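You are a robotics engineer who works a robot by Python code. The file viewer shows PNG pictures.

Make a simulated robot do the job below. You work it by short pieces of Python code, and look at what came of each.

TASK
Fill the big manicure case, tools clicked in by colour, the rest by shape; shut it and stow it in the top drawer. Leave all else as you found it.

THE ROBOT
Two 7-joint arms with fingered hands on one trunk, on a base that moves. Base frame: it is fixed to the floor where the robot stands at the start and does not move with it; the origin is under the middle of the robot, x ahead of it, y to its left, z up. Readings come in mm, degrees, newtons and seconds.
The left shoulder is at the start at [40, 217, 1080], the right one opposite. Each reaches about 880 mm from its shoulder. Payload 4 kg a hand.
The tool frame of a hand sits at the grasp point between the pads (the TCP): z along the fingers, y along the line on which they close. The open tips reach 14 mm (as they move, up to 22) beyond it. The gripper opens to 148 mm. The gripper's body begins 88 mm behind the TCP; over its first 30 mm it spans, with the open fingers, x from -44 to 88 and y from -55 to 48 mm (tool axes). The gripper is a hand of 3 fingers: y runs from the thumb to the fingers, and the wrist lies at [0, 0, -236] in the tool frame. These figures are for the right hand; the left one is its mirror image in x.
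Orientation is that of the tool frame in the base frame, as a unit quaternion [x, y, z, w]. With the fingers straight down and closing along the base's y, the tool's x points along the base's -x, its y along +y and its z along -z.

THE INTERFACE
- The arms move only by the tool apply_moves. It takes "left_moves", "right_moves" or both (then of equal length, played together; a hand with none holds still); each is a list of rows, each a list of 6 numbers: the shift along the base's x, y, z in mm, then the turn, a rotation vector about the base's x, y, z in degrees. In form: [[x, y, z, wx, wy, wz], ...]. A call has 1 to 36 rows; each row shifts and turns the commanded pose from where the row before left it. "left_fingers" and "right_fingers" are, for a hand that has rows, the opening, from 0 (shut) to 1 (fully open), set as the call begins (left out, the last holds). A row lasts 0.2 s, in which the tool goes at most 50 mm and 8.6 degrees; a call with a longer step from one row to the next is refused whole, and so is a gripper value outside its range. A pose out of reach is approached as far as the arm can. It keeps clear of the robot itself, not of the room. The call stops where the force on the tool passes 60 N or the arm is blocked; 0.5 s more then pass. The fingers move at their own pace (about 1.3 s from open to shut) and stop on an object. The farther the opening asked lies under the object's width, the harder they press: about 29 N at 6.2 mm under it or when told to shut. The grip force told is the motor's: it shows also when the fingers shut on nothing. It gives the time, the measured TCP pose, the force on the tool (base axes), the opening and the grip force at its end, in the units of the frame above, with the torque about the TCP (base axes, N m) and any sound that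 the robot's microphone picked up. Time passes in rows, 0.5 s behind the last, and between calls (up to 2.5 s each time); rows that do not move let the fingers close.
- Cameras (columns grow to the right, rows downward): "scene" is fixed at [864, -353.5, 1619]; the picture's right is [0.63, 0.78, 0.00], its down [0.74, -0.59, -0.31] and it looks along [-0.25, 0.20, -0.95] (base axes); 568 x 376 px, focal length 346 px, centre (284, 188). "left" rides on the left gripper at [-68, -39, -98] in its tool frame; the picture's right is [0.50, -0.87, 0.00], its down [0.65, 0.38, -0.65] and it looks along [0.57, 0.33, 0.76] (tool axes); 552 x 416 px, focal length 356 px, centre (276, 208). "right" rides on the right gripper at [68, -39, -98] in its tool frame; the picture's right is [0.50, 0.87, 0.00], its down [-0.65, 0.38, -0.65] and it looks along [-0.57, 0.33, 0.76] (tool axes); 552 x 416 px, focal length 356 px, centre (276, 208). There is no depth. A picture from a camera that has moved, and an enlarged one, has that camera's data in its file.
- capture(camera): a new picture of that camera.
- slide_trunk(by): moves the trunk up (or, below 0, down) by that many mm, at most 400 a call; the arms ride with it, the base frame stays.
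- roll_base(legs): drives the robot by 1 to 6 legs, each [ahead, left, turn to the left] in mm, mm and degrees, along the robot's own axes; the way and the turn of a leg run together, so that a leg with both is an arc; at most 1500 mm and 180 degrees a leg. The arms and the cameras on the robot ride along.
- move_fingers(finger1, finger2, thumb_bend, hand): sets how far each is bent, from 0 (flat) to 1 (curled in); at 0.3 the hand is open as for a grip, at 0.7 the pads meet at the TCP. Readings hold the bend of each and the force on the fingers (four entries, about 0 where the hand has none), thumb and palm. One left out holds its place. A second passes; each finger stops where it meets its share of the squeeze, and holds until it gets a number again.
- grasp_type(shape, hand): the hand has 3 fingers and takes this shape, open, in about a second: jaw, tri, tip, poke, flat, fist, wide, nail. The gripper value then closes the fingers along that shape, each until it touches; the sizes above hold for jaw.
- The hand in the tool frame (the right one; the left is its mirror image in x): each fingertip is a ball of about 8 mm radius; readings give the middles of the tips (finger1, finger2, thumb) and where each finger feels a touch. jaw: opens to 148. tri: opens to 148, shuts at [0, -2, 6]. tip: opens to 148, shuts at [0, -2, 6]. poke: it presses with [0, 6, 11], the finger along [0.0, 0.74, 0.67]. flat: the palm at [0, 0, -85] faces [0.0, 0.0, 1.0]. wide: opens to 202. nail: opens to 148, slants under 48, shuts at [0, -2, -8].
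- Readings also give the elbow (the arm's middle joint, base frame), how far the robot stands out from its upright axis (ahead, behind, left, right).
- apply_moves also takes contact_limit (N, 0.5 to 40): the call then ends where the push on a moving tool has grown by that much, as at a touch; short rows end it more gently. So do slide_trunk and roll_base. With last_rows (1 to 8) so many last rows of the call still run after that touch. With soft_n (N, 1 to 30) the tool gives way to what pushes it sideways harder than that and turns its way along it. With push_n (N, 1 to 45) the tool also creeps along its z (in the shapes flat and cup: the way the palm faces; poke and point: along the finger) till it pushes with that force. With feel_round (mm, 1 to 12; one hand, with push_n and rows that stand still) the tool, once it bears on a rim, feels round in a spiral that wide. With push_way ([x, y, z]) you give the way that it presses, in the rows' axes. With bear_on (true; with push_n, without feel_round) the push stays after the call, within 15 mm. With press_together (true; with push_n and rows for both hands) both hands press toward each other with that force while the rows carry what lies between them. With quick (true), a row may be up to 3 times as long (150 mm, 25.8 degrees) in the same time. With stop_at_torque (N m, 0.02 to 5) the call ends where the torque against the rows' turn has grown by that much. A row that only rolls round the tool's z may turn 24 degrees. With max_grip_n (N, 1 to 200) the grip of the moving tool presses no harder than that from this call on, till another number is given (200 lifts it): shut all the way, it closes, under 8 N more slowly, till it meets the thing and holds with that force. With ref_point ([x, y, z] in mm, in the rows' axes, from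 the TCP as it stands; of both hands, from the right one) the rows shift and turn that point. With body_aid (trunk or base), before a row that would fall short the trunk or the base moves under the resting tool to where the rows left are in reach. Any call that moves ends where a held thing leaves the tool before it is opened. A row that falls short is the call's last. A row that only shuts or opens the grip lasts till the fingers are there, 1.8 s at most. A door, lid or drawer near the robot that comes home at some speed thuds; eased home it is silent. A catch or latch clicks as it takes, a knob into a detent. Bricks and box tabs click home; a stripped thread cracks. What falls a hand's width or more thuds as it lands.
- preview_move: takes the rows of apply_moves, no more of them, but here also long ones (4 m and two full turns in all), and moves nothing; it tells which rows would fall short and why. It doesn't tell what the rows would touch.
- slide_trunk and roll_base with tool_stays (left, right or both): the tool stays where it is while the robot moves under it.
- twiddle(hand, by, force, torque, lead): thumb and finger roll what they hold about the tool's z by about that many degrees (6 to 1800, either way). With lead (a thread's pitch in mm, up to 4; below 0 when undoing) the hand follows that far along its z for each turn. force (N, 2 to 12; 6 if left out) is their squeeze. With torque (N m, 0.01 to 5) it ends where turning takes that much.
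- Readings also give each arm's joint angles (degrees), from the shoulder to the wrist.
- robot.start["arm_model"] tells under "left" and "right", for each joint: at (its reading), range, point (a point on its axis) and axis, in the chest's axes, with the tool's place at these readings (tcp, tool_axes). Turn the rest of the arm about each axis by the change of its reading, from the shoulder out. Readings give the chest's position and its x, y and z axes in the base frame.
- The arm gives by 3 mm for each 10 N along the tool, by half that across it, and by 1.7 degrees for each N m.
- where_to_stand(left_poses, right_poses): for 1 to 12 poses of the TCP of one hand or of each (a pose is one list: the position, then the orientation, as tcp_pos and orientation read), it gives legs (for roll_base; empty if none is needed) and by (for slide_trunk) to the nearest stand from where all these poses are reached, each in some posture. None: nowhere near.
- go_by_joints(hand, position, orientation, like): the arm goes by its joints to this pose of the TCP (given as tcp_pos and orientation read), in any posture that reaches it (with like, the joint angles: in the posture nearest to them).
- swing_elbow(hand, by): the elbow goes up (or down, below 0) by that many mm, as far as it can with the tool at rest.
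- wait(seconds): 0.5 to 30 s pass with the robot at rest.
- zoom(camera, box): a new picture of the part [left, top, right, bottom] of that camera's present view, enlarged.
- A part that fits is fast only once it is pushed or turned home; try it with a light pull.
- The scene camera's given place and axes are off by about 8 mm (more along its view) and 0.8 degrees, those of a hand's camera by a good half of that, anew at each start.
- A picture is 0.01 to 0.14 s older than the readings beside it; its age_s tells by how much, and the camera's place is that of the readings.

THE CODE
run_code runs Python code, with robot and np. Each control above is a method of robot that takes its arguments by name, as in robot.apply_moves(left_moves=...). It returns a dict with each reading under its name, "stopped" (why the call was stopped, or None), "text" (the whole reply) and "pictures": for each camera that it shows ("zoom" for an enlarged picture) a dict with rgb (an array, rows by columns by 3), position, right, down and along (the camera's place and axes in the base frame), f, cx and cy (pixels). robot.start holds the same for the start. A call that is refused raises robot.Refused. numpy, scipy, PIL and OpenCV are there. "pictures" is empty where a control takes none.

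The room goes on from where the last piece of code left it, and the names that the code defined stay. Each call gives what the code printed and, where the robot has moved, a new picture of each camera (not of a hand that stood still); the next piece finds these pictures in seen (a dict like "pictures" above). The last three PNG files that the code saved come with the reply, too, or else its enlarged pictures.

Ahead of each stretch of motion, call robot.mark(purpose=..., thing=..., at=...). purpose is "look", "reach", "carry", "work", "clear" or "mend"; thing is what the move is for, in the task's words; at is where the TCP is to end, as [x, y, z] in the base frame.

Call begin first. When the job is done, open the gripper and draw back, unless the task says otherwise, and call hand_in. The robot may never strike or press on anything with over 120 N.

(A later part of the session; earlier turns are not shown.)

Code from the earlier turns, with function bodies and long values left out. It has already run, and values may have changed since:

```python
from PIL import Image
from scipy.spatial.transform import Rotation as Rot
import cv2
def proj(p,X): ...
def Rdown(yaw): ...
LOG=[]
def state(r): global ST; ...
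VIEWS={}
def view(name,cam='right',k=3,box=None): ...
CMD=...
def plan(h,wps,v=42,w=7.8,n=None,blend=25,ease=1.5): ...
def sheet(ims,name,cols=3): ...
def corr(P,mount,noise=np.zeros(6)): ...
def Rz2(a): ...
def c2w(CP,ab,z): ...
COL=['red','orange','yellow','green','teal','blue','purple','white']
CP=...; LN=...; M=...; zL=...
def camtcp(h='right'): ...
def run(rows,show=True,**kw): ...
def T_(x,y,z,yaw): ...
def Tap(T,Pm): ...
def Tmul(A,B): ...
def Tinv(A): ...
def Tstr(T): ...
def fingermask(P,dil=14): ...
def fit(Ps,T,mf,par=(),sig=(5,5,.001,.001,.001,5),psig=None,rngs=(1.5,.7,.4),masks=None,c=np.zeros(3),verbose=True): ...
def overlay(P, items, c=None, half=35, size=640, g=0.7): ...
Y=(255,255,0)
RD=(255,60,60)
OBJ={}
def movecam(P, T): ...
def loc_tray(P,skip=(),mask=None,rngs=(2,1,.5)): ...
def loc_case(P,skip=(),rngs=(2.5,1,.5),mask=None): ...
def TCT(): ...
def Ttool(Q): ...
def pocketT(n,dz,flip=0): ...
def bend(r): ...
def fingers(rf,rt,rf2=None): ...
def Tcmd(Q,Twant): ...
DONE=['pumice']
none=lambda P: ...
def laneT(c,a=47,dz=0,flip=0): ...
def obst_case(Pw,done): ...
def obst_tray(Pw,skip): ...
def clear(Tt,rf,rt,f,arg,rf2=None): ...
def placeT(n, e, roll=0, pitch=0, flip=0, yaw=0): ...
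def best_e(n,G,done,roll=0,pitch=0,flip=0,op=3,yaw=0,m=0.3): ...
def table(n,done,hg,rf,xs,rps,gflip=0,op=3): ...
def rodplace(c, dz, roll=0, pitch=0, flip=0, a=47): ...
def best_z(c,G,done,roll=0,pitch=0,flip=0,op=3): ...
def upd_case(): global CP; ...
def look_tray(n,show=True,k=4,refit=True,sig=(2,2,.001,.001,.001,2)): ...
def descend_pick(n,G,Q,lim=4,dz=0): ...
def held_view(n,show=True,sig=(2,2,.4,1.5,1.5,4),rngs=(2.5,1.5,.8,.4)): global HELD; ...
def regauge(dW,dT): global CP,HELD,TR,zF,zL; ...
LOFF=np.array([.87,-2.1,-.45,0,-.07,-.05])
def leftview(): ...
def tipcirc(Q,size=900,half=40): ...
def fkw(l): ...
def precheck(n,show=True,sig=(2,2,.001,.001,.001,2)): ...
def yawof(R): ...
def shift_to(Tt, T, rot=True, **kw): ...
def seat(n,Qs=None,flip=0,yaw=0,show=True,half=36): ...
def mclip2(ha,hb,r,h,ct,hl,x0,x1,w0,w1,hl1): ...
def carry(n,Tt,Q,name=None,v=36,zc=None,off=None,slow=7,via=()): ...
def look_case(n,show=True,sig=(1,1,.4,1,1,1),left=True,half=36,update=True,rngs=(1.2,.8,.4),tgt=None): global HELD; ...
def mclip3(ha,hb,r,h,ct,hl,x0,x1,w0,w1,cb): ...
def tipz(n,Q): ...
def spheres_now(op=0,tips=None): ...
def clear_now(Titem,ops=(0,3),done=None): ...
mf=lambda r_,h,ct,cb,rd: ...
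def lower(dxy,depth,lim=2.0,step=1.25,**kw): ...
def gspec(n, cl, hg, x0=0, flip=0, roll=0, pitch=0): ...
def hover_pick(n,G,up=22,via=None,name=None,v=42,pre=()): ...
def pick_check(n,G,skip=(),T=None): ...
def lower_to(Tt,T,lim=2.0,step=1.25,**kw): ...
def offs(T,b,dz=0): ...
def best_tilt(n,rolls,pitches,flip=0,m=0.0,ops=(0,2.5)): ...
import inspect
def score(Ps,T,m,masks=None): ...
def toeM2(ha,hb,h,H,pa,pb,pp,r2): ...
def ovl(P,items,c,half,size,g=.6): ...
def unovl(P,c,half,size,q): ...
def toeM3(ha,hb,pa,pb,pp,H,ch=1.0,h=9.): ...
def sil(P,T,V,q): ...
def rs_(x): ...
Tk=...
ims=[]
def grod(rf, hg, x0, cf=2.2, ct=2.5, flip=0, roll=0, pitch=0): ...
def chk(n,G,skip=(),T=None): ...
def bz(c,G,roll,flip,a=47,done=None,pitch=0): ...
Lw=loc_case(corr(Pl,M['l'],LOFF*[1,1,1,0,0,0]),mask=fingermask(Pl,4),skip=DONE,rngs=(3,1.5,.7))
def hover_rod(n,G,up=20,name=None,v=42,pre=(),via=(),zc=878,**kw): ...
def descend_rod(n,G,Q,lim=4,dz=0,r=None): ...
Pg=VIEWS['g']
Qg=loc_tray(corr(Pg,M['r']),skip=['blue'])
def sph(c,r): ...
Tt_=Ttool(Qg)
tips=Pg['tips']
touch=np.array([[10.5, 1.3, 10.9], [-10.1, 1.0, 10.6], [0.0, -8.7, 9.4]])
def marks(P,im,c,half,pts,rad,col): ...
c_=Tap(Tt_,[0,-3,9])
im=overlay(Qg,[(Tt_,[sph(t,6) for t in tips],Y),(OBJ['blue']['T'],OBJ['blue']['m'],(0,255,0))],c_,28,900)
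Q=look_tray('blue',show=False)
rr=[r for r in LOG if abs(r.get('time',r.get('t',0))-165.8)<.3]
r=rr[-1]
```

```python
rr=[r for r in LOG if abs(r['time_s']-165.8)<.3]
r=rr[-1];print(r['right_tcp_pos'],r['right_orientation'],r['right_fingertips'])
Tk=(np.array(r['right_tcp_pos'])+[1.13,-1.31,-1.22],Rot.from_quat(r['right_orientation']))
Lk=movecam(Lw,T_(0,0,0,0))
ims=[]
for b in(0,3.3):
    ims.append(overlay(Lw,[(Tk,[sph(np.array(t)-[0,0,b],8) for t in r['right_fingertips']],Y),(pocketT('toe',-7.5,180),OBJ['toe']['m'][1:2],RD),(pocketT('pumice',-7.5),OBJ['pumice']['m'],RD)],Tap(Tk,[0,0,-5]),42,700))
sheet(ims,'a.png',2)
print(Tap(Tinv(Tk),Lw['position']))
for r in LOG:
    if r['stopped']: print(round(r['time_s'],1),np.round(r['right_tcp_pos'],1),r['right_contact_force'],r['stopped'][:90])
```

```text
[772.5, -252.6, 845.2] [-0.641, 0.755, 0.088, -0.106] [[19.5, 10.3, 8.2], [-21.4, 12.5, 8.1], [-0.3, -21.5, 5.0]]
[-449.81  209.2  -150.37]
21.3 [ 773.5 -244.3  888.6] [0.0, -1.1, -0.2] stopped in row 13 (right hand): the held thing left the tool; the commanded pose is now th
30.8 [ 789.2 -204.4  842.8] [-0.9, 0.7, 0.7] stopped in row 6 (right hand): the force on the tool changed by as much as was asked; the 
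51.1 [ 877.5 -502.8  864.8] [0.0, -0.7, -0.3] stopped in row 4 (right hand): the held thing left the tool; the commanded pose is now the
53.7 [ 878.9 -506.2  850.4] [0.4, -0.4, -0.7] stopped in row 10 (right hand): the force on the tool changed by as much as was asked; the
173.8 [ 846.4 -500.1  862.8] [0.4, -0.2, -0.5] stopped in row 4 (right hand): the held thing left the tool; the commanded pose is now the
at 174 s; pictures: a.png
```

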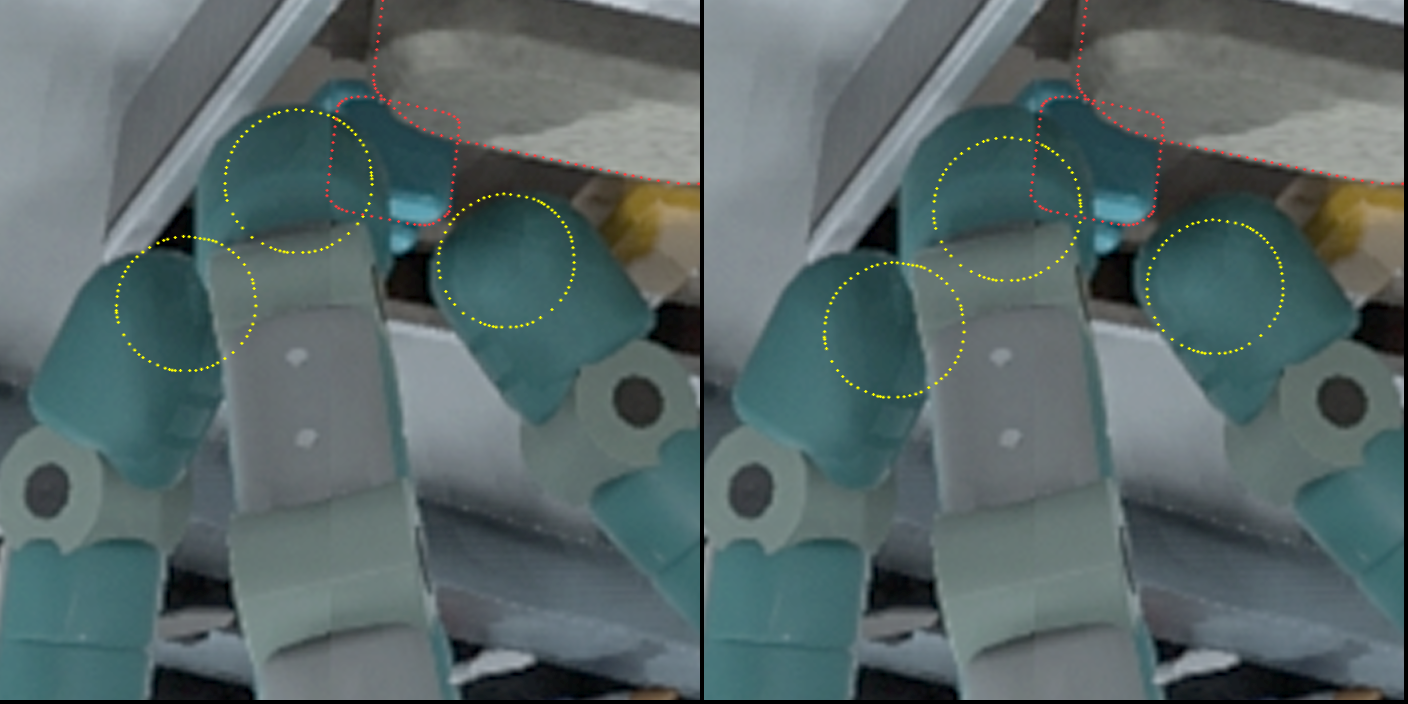

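```python
def grod2(hg,x0,y0=-5.7,rfo=14.5,rto=19.3,flip=0,roll=0,pitch=0):
    R=Rot.from_euler('ZYX',[flip,0,0],degrees=True)*Rot.from_euler('XY',[roll,pitch],degrees=True)*Rot.from_quat([0,1,0,0])
    return (np.array([x0,0,hg])-R.apply([0,y0,6.2]),R),2*(y0+10.4),-y0+10.4,rfo,rto
for hg in(-1,-1.5,-2.5):
    for rfo in(13.5,14.5): chk('blue',grod2(hg,1.2,rfo=rfo))
print(bend(14.5),ST['right_bend'],ST['right_fingertips'])
for r in LOG[-12:]: print(r['time_s'],r['right_shape'],r['right_bend'],r['right_fingertips'])
```

```text
blue yaw 69 [ 9.4 16.1 13.5 19.3] open [(-0.3, 'rail35'), (-0.8, 'rail85'), (2.3, 'floor')] shut [(2.3, 'red'), (1.9, 'rail85'), (2.3, 'floor')]
blue yaw 69 [ 9.4 16.1 14.5 19.3] open [(-1.0, 'rail35'), (-1.6, 'rail85'), (2.3, 'floor')] shut [(2.3, 'red'), (1.9, 'rail85'), (2.3, 'floor')]
blue yaw 69 [ 9.4 16.1 13.5 19.3] open [(-0.7, 'rail35'), (-1.2, 'rail85'), (1.8, 'floor')] shut [(1.8, 'floor'), (1.7, 'rail85'), (1.8, 'floor')]
blue yaw 69 [ 9.4 16.1 14.5 19.3] open [(-1.3, 'rail35'), (-1.8, 'rail85'), (1.8, 'floor')] shut [(1.8, 'floor'), (1.7, 'rail85'), (1.8, 'floor')]
blue yaw 69 [ 9.4 16.1 13.5 19.3] open [(-1.3, 'rail35'), (-1.9, 'rail85'), (0.8, 'floor')] shut [(0.8, 'floor'), (0.8, 'floor'), (0.8, 'floor')]
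blue yaw 69 [ 9.4 16.1 14.5 19.3] open [(-2.0, 'rail35'), (-2.5, 'rail85'), (0.8, 'floor')] shut [(0.8, 'floor'), (0.8, 'floor'), (0.8, 'floor')]
0.6648648648648648 [0.7, 0.7, 0.68] [[7.6, 3.9, 6.0], [-6.7, 3.7, 5.1], [-0.9, -11.7, 5.9]]
155.3 tip [0.62, 0.62, 0.62] [[20.2, 12.0, 5.7], [-19.6, 10.9, 5.7], [0.1, -22.8, 5.8]]
155.9 tip [0.62, 0.62, 0.62] [[20.2, 12.0, 5.7], [-19.6, 10.9, 5.7], [0.1, -22.8, 5.8]]
157.4 fingers [0.64, 0.64, 0.67] [[15.4, 9.2, 8.1], [-14.6, 10.0, 8.1], [0.4, -15.6, 7.2]]
161.8 fingers [0.64, 0.64, 0.66] [[15.2, 6.8, 8.0], [-14.6, 10.0, 8.1], [-0.6, -16.3, 6.3]]
162.9 fingers [0.64, 0.64, 0.66] [[15.2, 6.8, 8.0], [-14.6, 10.0, 8.1], [-0.6, -16.3, 6.3]]
164.3 fingers [0.65, 0.64, 0.65] [[13.5, 7.5, 8.4], [-15.9, 8.8, 8.0], [-0.1, -17.0, 5.5]]
165.8 fingers [0.62, 0.61, 0.63] [[19.5, 10.3, 8.2], [-21.4, 12.5, 8.1], [-0.3, -21.5, 5.0]]
169.3 fingers [0.63, 0.62, 0.63] [[18.6, 11.3, 6.3], [-19.6, 11.1, 6.2], [-0.3, -21.5, 5.0]]
170.7 tip [0.66, 0.66, 0.66] [[12.6, 6.7, 6.3], [-13.3, 7.8, 6.3], [-0.6, -15.4, 4.7]]
171.4 tip [0.66, 0.66, 0.66] [[12.6, 6.7, 6.3], [-13.3, 7.8, 6.3], [-0.6, -15.4, 4.7]]
172.6 fingers [0.67, 0.67, 0.69] [[10.9, 6.3, 8.3], [-11.2, 6.0, 8.4], [0.2, -13.4, 7.7]]
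173.8 fingers [0.7, 0.7, 0.68] [[7.6, 3.9, 6.0], [-6.7, 3.7, 5.1], [-0.9, -11.7, 5.9]]
at 174 s; pictures: none, as the robot has not moved
```

```python
G=grod2(-1.8,0.9,y0=-5.9,rfo=13.3,rto=19.5)
robot.mark(purpose='mend',thing='blue tool',at=(Tmul(OBJ['blue']['T'],G[0])[0]).tolist())
fingers(G[3],G[4])
descend_rod('blue',G,Q,lim=3)
Q=precheck('blue')
```

```text
right t 174.7 tcp [ 846.56 -500.77  862.32] err [-0.35 -1.12 -0.17] rot [-0.04 -0.03  0.22] F [0.08, 0.02, -0.17] gap 14.5 grip 0.1 stopped None
   tips [[11.3, 6.9, 6.0], [-11.7, 6.4, 5.5], [-0.4, -21.3, 5.9]] ff [0.0, 0.0, 0.0, 0.0, 0.1, 0.0]
right t 176.8 tcp [ 843.91 -506.64  831.95] err [-0.68 -1.63 -0.32] rot [-0.1   0.03  0.25] F [-0.6, -0.5, 0.4] gap 14.5 grip 0.2 stopped None
   tips [[11.3, 6.9, 6.0], [-11.7, 6.4, 5.5], [-0.4, -21.3, 5.9]] ff [0.2, 0.1, 0.0, 0.0, 0.0, 0.0]
  >> right_touch: [[20.3, 7.7, 8.3], -, -]
loc tray [ 0.37 -0.65  1.58] [ 0.11 -0.09 -0.09]
fit [ 849.29 -508.55  828.74] ypr [68.86  0.04 -0.02] d [ 0.06 -0.5   0.    0.   -0.   -0.16] par [] n 130 med 0.02
tool-cmd [-0.56 -2.49  1.15] tips in thing [[-12.3, 12.1, -1.3], [10.7, 11.8, -0.9], [-0.4, -16.0, -1.2]]
at 177 s; pictures: scene, right, a.png
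```

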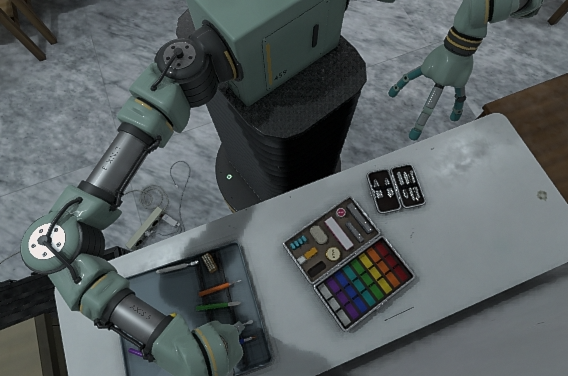

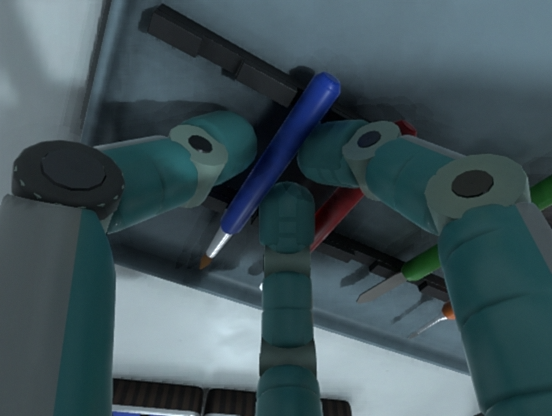

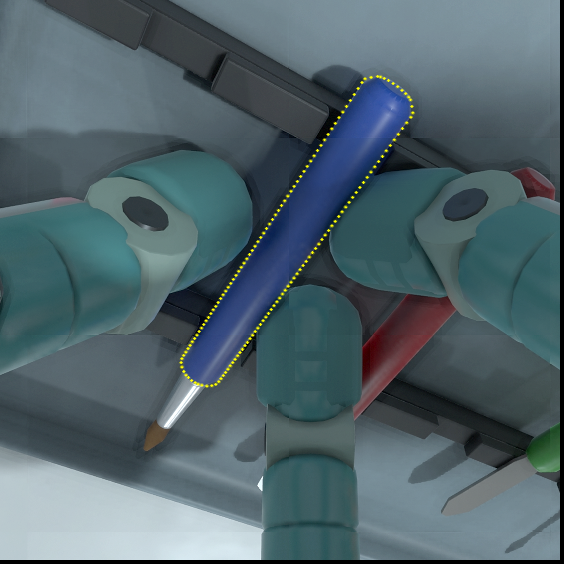

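```python
fingers(6.7,12.2)
Q=held_view('blue',sig=(2,2,1,.1,1.5,4))
```

```text
right t 178.3 tcp [ 843.59 -506.63  832.06] err [-1.   -1.62 -0.21] rot [-0.1   0.05  0.24] F [-0.06, -0.03, 0.77] gap 6.9 grip 7.1 stopped None
   tips [[8.3, 4.4, 7.6], [-7.8, 4.8, 7.4], [-0.3, -15.4, 6.5]] ff [3.7, 3.7, 0.0, 0.1, 7.0, 0.1]
  >> right_touch: [[8.2, -1.4, 6.8], [-8.3, -1.2, 6.8], [0.3, -10.1, 6.9]]
loc tray [ 0.21 -0.67  1.66] [ 0.11 -0.06  0.05]
fit [ 848.5  -508.11  828.67] ypr [69.28 -0.32 -0.95] d [-0.79  0.44 -0.07  0.01 -1.    0.42] par [] n 96 med 0.02
in tool [-1.12 -4.65  4.95] ypr [179.82   0.54 179.21] tips in thing [[-9.4, 9.1, -2.4], [6.7, 9.5, -2.4], [-0.9, -10.7, -1.7]]
at 178 s; pictures: scene, right, a.png
```

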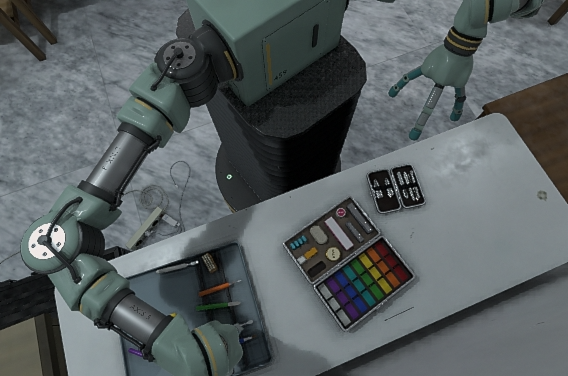

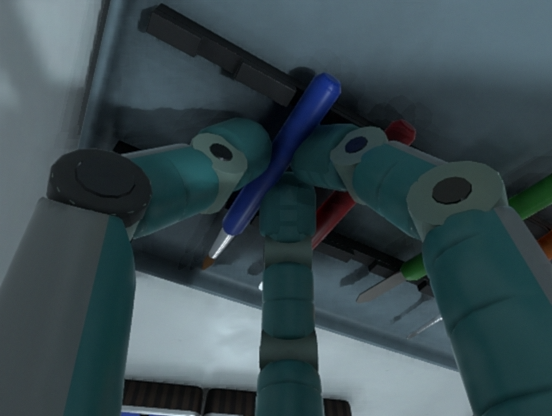

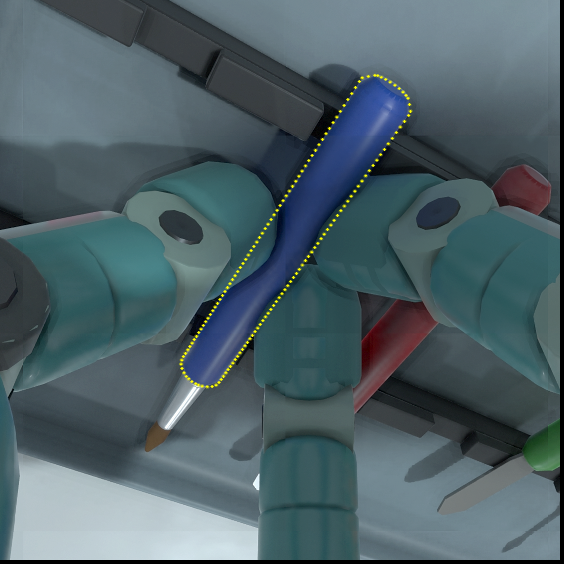

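```python
print([(dz,clear_now(rodplace('blue',dz),(0,2.5))) for dz in(10,12,13)])
Tt=rodplace('blue',15)
r=carry('blue',Tt,Q,'blue tool',off=np.array([0.5,-2.5,-1.0]),zc=878)
if not r['stopped']: Q,T=look_case('blue',sig=(1.5,1.5,1.5,2,2,2),rngs=(2,1.2,.8,.4),half=45,tgt=Tt)
```

```text
[(10, [(-1.4, 'clip'), (-0.2, 'clip'), (-3.1, 'clip')]), (12, [(-0.3, 'clip'), (0.8, 'clip'), (-1.3, 'clip')]), (13, [(0.4, 'clip'), (1.4, 'clip'), (-0.3, 'clip')])]
right t 182.3 tcp [ 913.72 -224.27  843.94] err [-1.85 -0.58  0.68] rot [0.04 0.12 0.59] F [-0.8, -0.5, 1.2] gap 6.7 grip 6.9 stopped None
   tips [[8.3, 4.4, 7.6], [-7.8, 4.8, 7.4], [0.0, -14.4, 5.7]] ff [3.5, 3.5, 0.0, 0.0, 7.0, 0.1]
  >> right_touch: [[7.8, -1.5, 6.9], [-8.0, -1.1, 6.8], [-0.4, -10.2, 7.4]]
loc case [ 0.23 -1.75 -1.04] [-0.05  0.09  0.02] n 447 med 0.04
tool-cmd [-1.46 -2.27 -0.24]
loc case [-0.07  1.21  0.47] [-0.02 -0.12 -0.03] n 511 med 0.11
carried [-1.93  0.12 15.76] ypr [ 0.37 -0.19  0.06] 
seen    [-2.16 -0.21 15.82] ypr [ 0.83  0.81 -0.42]
target  [ 0.  0. 15.] ypr [0. 0. 0.]
at 182 s; pictures: scene, right, a.png
```

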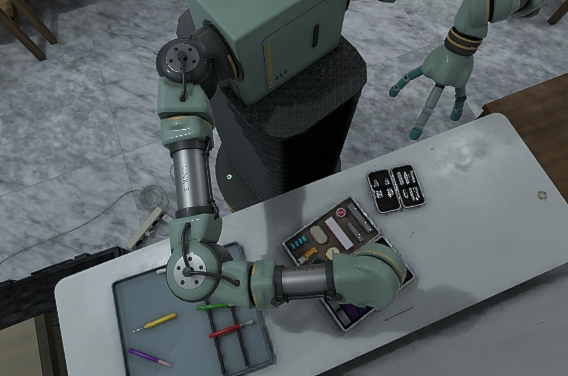

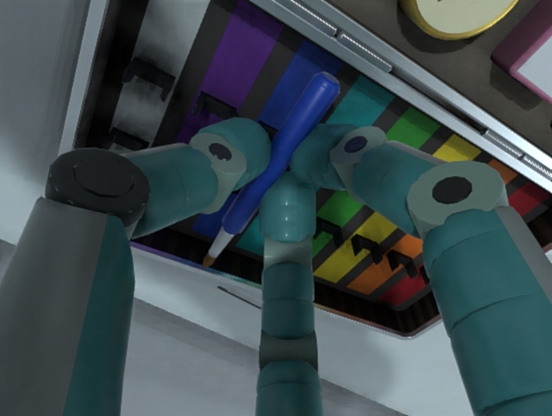

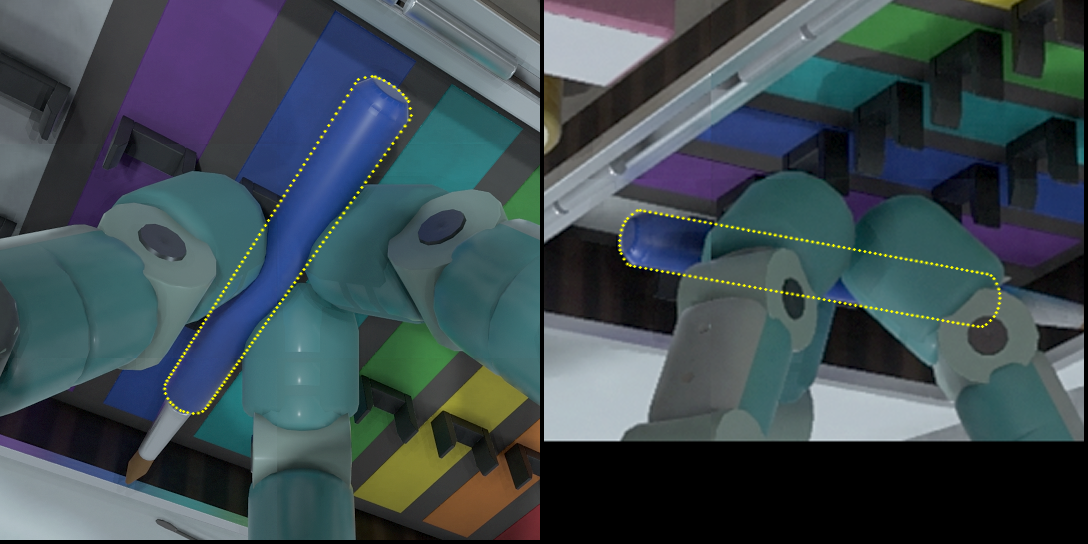

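```python
Tt=rodplace('blue',10)
lower_to(Tt,T,lim=1.5,step=1.0)
Q,T=look_case('blue',sig=(1,1,1,2,2,2),rngs=(1.2,.8,.4),half=45,tgt=Tt)
```

```text
lower [ 2.17  0.04 -5.8   0.37 -0.84 -0.83]
right t 183.9 tcp [ 915.88 -224.82  837.51] err [-1.86 -1.17  0.04] rot [-0.26  0.2   0.33] F [-0.6, 0.2, 1.2] gap 6.7 grip 7.4 stopped None
   tips [[8.3, 4.4, 7.6], [-7.8, 4.8, 7.4], [0.0, -14.4, 5.7]] ff [3.7, 3.6, 0.1, 0.1, 7.6, 0.0]
  >> right_touch: [[8.1, -1.0, 7.3], [-7.7, -0.4, 7.1], [-0.3, -10.1, 7.1]]
loc case [ 0.04 -2.08 -1.15] [-0.03  0.03 -0.02] n 452 med 0.05
tool-cmd [-1.77 -3.17 -1.05]
loc case [-0.41  1.23  0.55] [-0.03 -0.11 -0.06] n 475 med 0.10
carried [-0.28 -0.95  9.21] ypr [-0.23  0.12 -0.33] 
seen    [-0.34 -0.95  9.27] ypr [-0.3   0.03 -0.38]
target  [ 0.  0. 10.] ypr [0. 0. 0.]
at 184 s; pictures: scene, right, a.png
```

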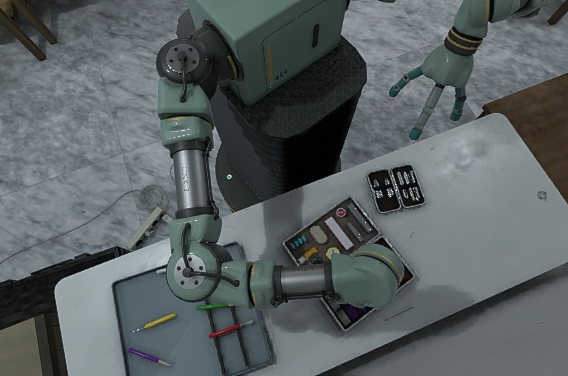

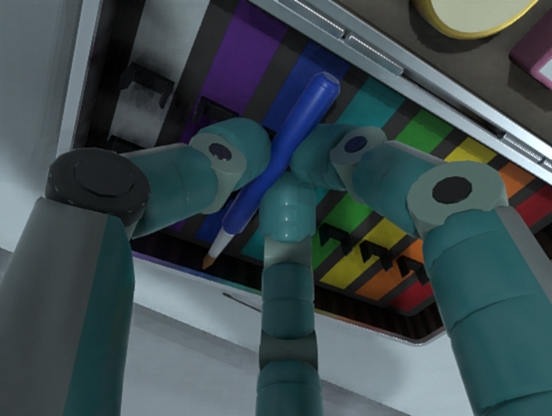

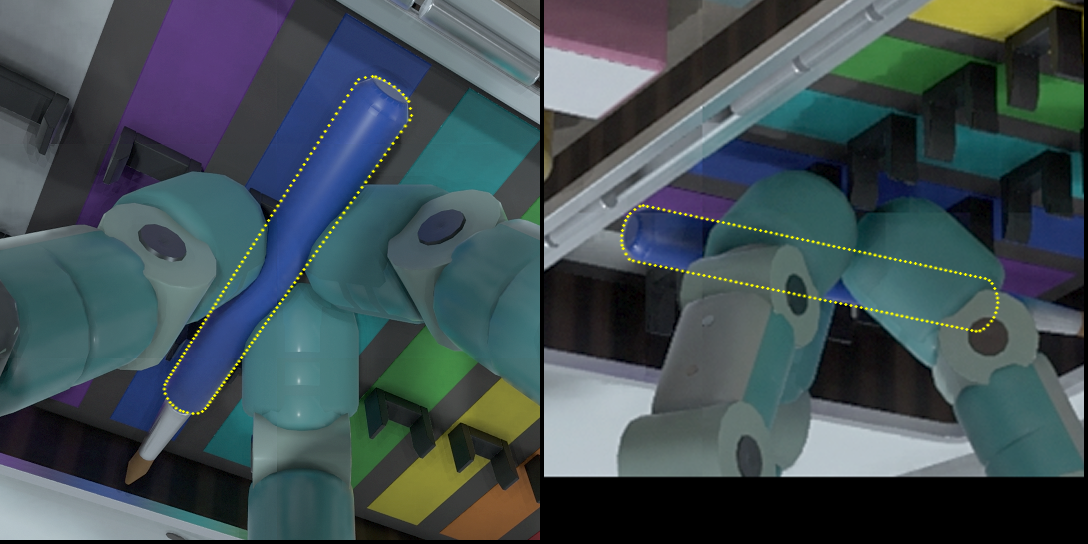

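```python
Tt=rodplace('blue',3)
d=Tt[0]-T[0]
run({'right':np.r_[[[d[0],d[1],-.5,0,0,0]],[[0,0,-.8,0,0,0]]*7]},contact_limit=2)
Q,T=look_case('blue',sig=(1,1,1,2,2,2),rngs=(1.2,.8,.4),half=45,tgt=Tt)
```

```text
right t 185.4 tcp [ 917.49 -223.43  837.21] err [0. 0. 0.] rot [-0.3   0.19  0.36] F [-0.1, -0.6, 1.7] gap 6.4 grip 6.9 stopped stopped in row 5 (right hand): the force on the tool changed by as much as was asked; the commanded pose now lies on the row's line, as far along as the tool got
   tips [[8.9, 5.3, 7.1], [-7.8, 5.8, 6.0], [0.0, -14.4, 5.7]] ff [3.9, 2.0, 0.0, 0.0, 7.0, 0.1]
  >> right_touch: [[8.0, -1.6, 5.9], [-7.6, 0.8, 5.6], [-0.2, -10.0, 8.7]]
  >> stopped in row 5 (right hand): the force on the tool changed by as much as was asked; the commanded pose now lies on the row's line, as far along as the tool got
loc case [-0.83 -2.62 -1.86] [-0.02 -0.    0.  ] n 443 med 0.05
tool-cmd [-0.83 -2.59 -1.85]
loc case [-0.54  1.05  0.48] [-0.03 -0.1  -0.08] n 466 med 0.10
carried [ 0.3  -0.11  8.22] ypr [-0.29  0.04 -0.43] 
seen    [ 0.32 -0.7   8.18] ypr [ 1.05 -0.26  0.7 ]
target  [0. 0. 3.] ypr [0. 0. 0.]
at 185 s; pictures: scene, a.png
```

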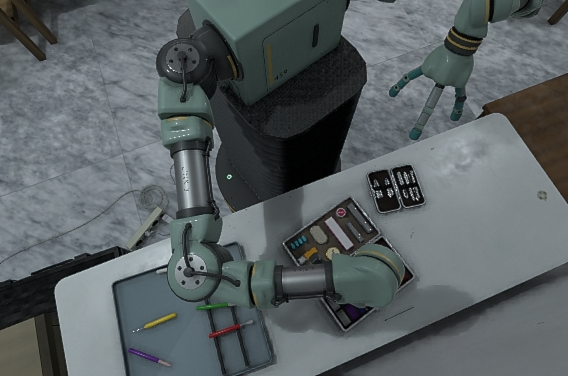

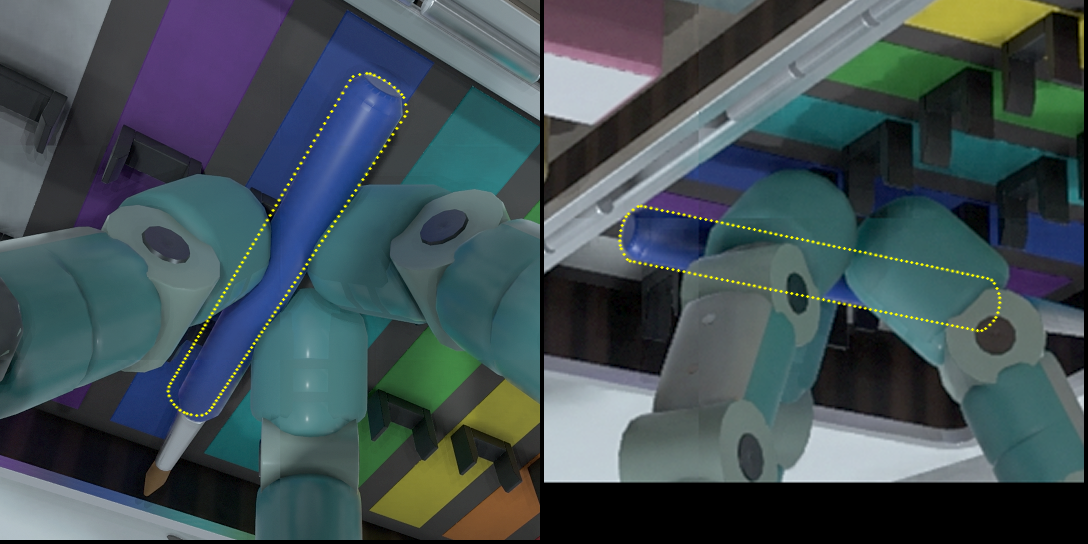

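```python
def clipM(c):
    i=COL.index(c);b=LN[0]-i*LN[1];m=[]
    for a in(45,75):
        for sg in(1,-1):
            V=np.array([[a+da,b+sg*db,z] for da in(-2.5,2.5) for db in(5,7) for z in(zL,827)])
            m.append(('hull',np.c_[c2w(CP,V[:,:2],0)[:,:2],V[:,2]]))
    return m
def leftview(box=(150,150,400,300)):
    L=view('lx','left',k=5,box=list(box));return loc_case(corr(L,M['l'],LOFF*[1,1,1,0,0,0]),mask=fingermask(L,4),skip=DONE,rngs=(3,1.5,.7))
def refit_rod(n,Ps,T0,sig=(1,2,2,3,3,3),tries=8,flip=0,show=True,half=50):
    m=OBJ[n]['m'];ms=[fingermask(P_,8) if n!='teal' else none(P_) for P_ in Ps];res=[];rs=np.random.RandomState(0)
    for k in range(tries):
        Ti=Tmul(T0,(rs.randn(3)*[.3,.8,.8]*(k>0),Rot.from_rotvec(np.radians(rs.randn(3)*[0,2,2]*(k>0)))))
        Tk,_=fit(Ps,Ti,lambda:m,masks=ms,sig=sig,rngs=(1.5,.8,.4),verbose=False);res.append((score(Ps,Tk,m,ms),Tk))
    res.sort(key=lambda r:-r[0]);ref=rodplace(n,0,flip=flip)
    for s,Tk in res[:2]: print(s,Tstr(Tmul(Tinv(ref),Tk)))
    T=res[0][1]
    if show: sheet([overlay(P_,[(T,m,Y),(T_(0,0,0,0),clipM(n),RD)],Tap(T,[12,0,0]),half,700,.55) for P_ in Ps],'a.png',2)
    return T
L=leftview();T=refit_rod('blue',[Q,L],T)
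```

```text
loc case [-0.64  0.98  0.46] [-0.03 -0.1  -0.09] n 465 med 0.11
151 [0.3  0.07 8.53] ypr [ 2.9  -1.02 -0.96]
150 [0.32 0.07 8.52] ypr [ 2.89 -1.04  2.71]
at 185 s; pictures: a.png
```

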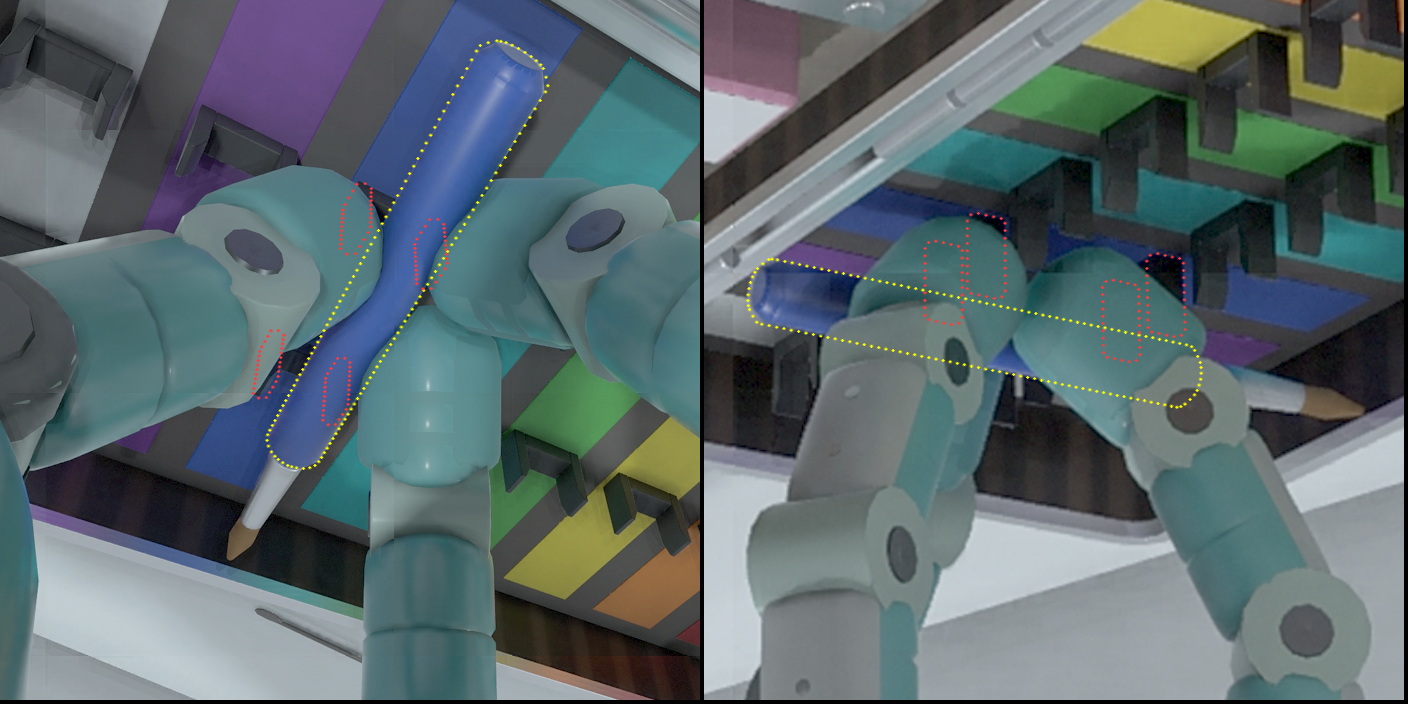

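```python
robot.mark(purpose='work',thing='blue tool',at=CMD['right'][0].tolist())
fingers(16,19)
def look_rod(n,T0,flip=0,**k):
    P=view('h',k=4);Q=loc_case(corr(P,M['r']),skip=DONE+[n],rngs=(4,2,1,.5));L=leftview()
    return Q,refit_rod(n,[Q,L],T0,flip=flip,**k)
Q,T=look_rod('blue',rodplace('blue',5),sig=(1,2,4,3,3,3),tries=12)
```

```text
right t 186.9 tcp [ 917.97 -224.38  837.11] err [ 0.48 -0.96 -0.1 ] rot [-0.39  0.13  0.37] F [-0.05, 1.16, 1.66] gap 12.4 grip 1.7 stopped None
   tips [[14.2, 6.8, 6.7], [-12.9, 9.0, 5.5], [-0.5, -16.4, 6.5]] ff [0.0, 0.1, 0.0, 0.1, 2.8, 0.0]
  >> right_touch: [-, -, [-0.6, -21.1, 11.9]]
loc case [-1.31 -1.33 -0.96] [-0.07  0.01  0.  ] n 436 med 0.05
loc case [-0.33  1.28  0.51] [-0.02 -0.12 -0.05] n 452 med 0.11
166 [-0.15 -0.9   2.74] ypr [ 1.35  3.18 -4.91]
166 [-0.4  -1.09  5.37] ypr [-0.33 -1.2   1.62]
at 187 s; pictures: scene, right, a.png
```

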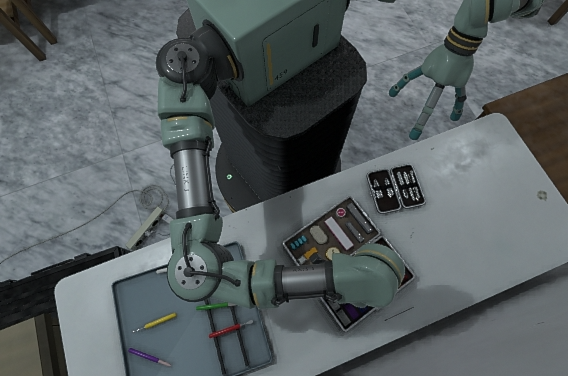

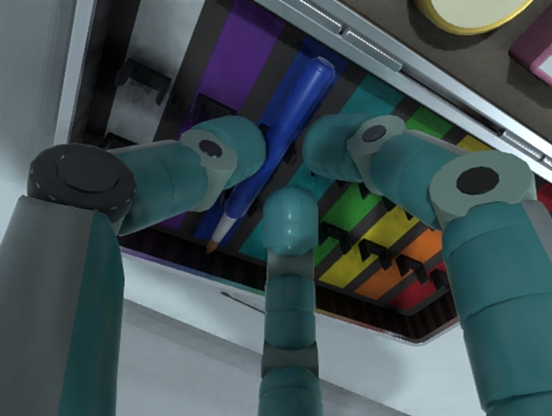

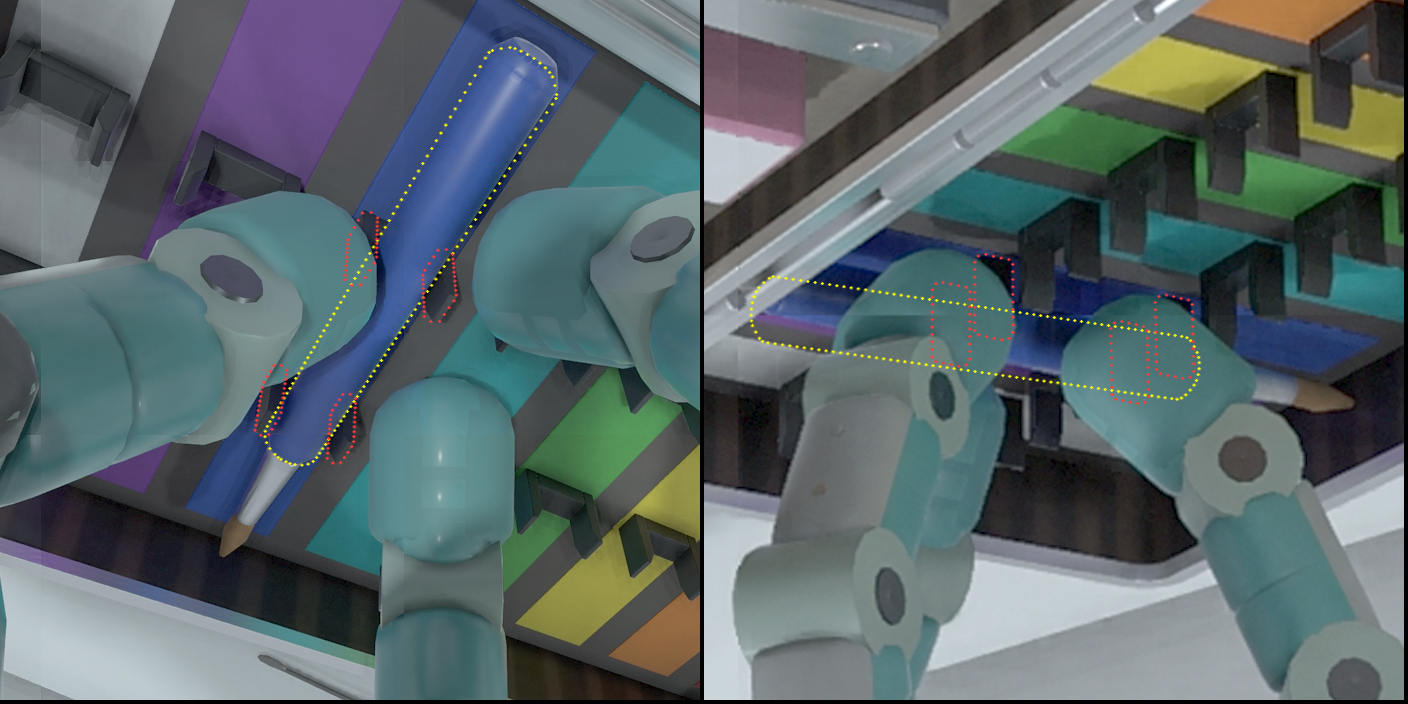

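```python
L=leftview()
for dz in(-1,0.5,2):
    T=refit_rod('blue',[Q,L],rodplace('blue',dz),sig=(1,1,2,3,3,3),tries=5,show=(dz==.5))
Image.fromarray(overlay(L,[],Tap(T,[12,0,0]),55,1100,.5)).save('b.png')
```

```text
loc case [-0.38  1.26  0.52] [-0.02 -0.12 -0.05] n 447 med 0.10
162 [-0.29 -0.08 -0.16] ypr [ 0.15 -1.37  0.57]
160 [-0.29 -0.16  0.08] ypr [-0.1  -2.1   0.37]
172 [-0.63 -0.47  1.05] ypr [ 0.47 -0.35 -0.79]
167 [-0.51 -0.37  0.76] ypr [ 0.13 -1.43 -1.21]
175 [-0.59 -0.44  0.95] ypr [ 0.34 -0.74 -0.67]
170 [-0.82 -0.66  1.76] ypr [ 0.7   0.38 -5.77]
at 187 s; pictures: a.png, b.png
```

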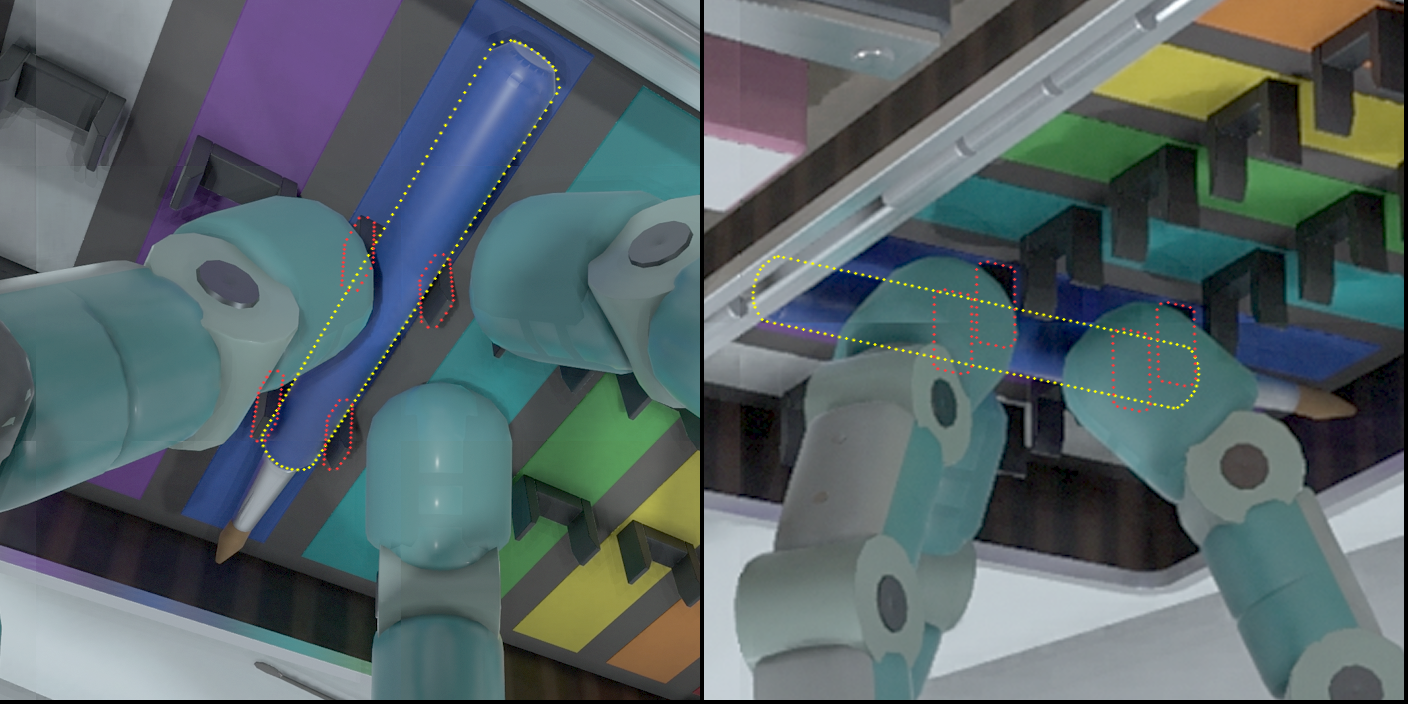

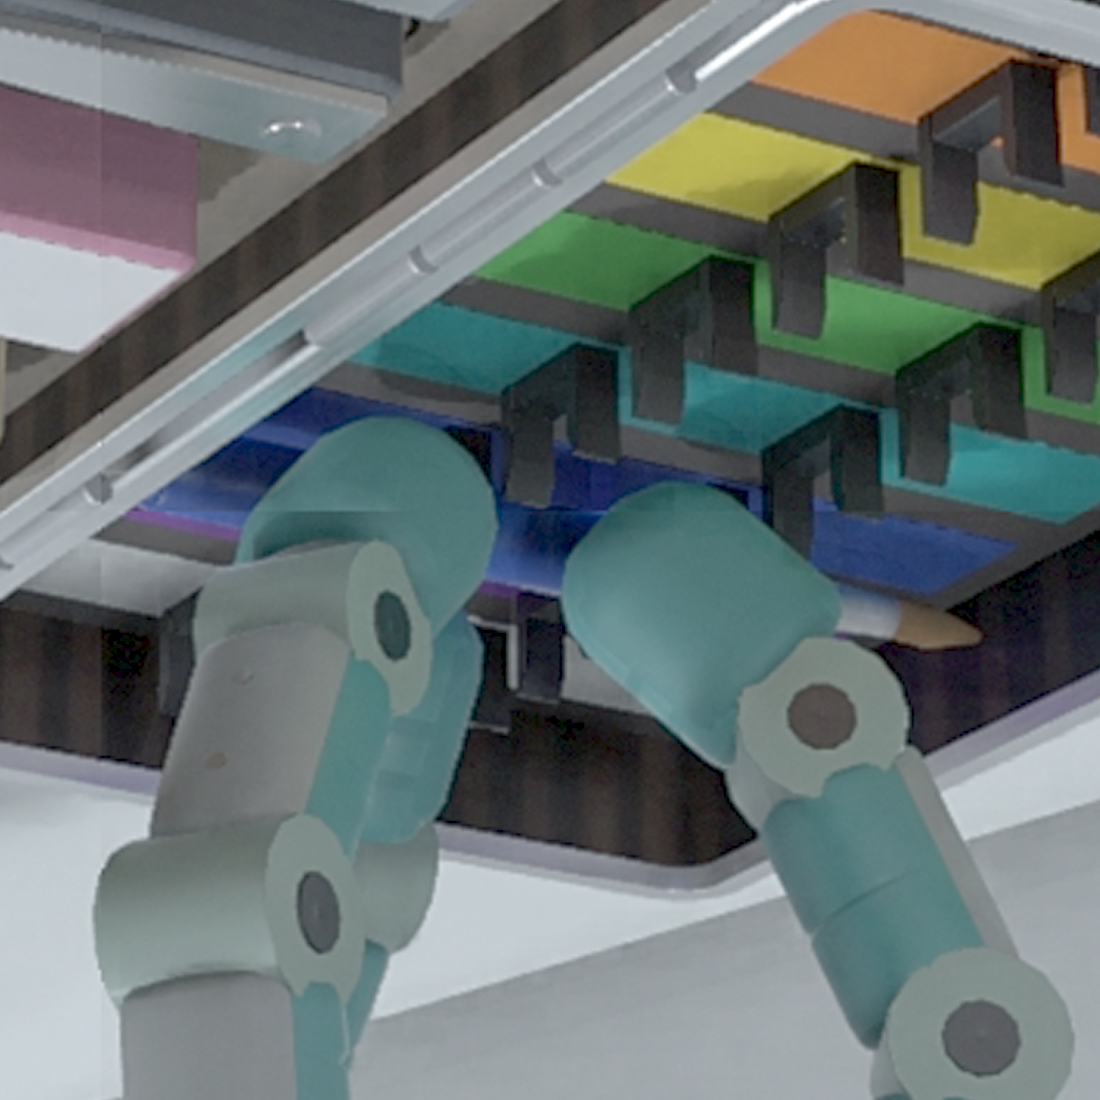

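```python
def press_rod(c,Q,lim=10,up=6,a=60,yl=4.0,depth=9,roll=0,flip=0,hold=0,**kw):
    now=Ttool(Q);R=Rot.from_rotvec(np.radians(roll)*np.r_[Rz2(CP[2])[:,0],0])*Rdown(CP[2]+flip)
    top=laneT(c,a,0.8+4.5+5.2)[0];Tt=(top-R.apply([0,yl,5.8]),R);p,Rc=Tcmd(Q,Tt);p0=CMD['right'][0]
    robot.mark(purpose='work',thing=c+' tool',at=p.tolist());z1=max(p0[2]+up,p[2]+3.5)
    rows=plan('right',[([p0[0],p0[1],z1],None),([p[0],p[1],z1],Rc),(p+[0,0,1.5],Rc)],v=5,w=5,blend=2.5,ease=0)
    rows=np.r_[rows,[[0,0,-1.5,0,0,0]]*int(np.ceil((depth+1.5)/1.5))]
    r=run({'right':rows},right_fingers=0.,contact_limit=lim,**kw);return r
r=press_rod('blue',Q,lim=10)
print(r['text'][-700:])
Q,T=look_rod('blue',rodplace('blue',0),sig=(1,1,2,3,3,3),tries=5)
```

```text
right t 189.2 tcp [ 929.57 -233.85  841.71] err [0. 0. 0.] rot [0.07 0.32 0.56] F [-0.6, -0.3, 2.7] gap 0.2 grip 7.9 stopped stopped in row 9 (right hand): the force on the tool changed by as much as was asked; the commanded pose now lies on the row's line, as far along as the tool got
   tips [[5.7, 2.2, 6.5], [-5.1, 3.4, 6.6], [0.0, -8.0, 5.5]] ff [0.1, 0.0, 0.0, 0.1, 0.0, 0.1]
  >> heard: snap
  >> stopped in row 9 (right hand): the force on the tool changed by as much as was asked; the commanded pose now lies on the row's line, as far along as the tool got
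s: [0.1, 0.0, 0.0, 0.1, 0.0, 0.1]
right_fingertips: [[5.7, 2.2, 6.5], [-5.1, 3.4, 6.6], [0.0, -8.0, 5.5]]
right_joint angles: [82.0, 35.3, -76.4, 88.5, -138.6, 121.9, 103.6]
right_elbow: [733.1, -436.1, 1042.7]
right joints allow a turn about the tool's z of: [80.0, -290.0]
trunk travel left (down, up): [-249.0, 257.0]
robot x, y, heading: [376.6, -28.4, 0.1]
stands out: [607.0, 276.0, 552.0, 479.0]
chest position: [383.0, -29.3, 1078.2]
chest axes: [[1.0, 0.0006, -0.0043], [-0.0006, 1.0, -0.0004], [0.0043, 0.0004, 1.0]]
heard: snap
stopped in row 9 (right hand): the force on the tool changed by as much as was asked; the commanded pose now lies on the row's line, as far along as the tool got
loc case [-0.19 -1.49 -0.73] [-0.05  0.04  0.03] n 438 med 0.04
loc case [-1.03  1.6   0.55] [-0.02 -0.13 -0.09] n 467 med 0.10
182 [-1.14 -0.1   1.12] ypr [ 1.11  0.13 -4.43]
178 [-0.69 -0.06  1.09] ypr [1.16 0.12 2.  ]
at 189 s; pictures: scene, right, a.png
```

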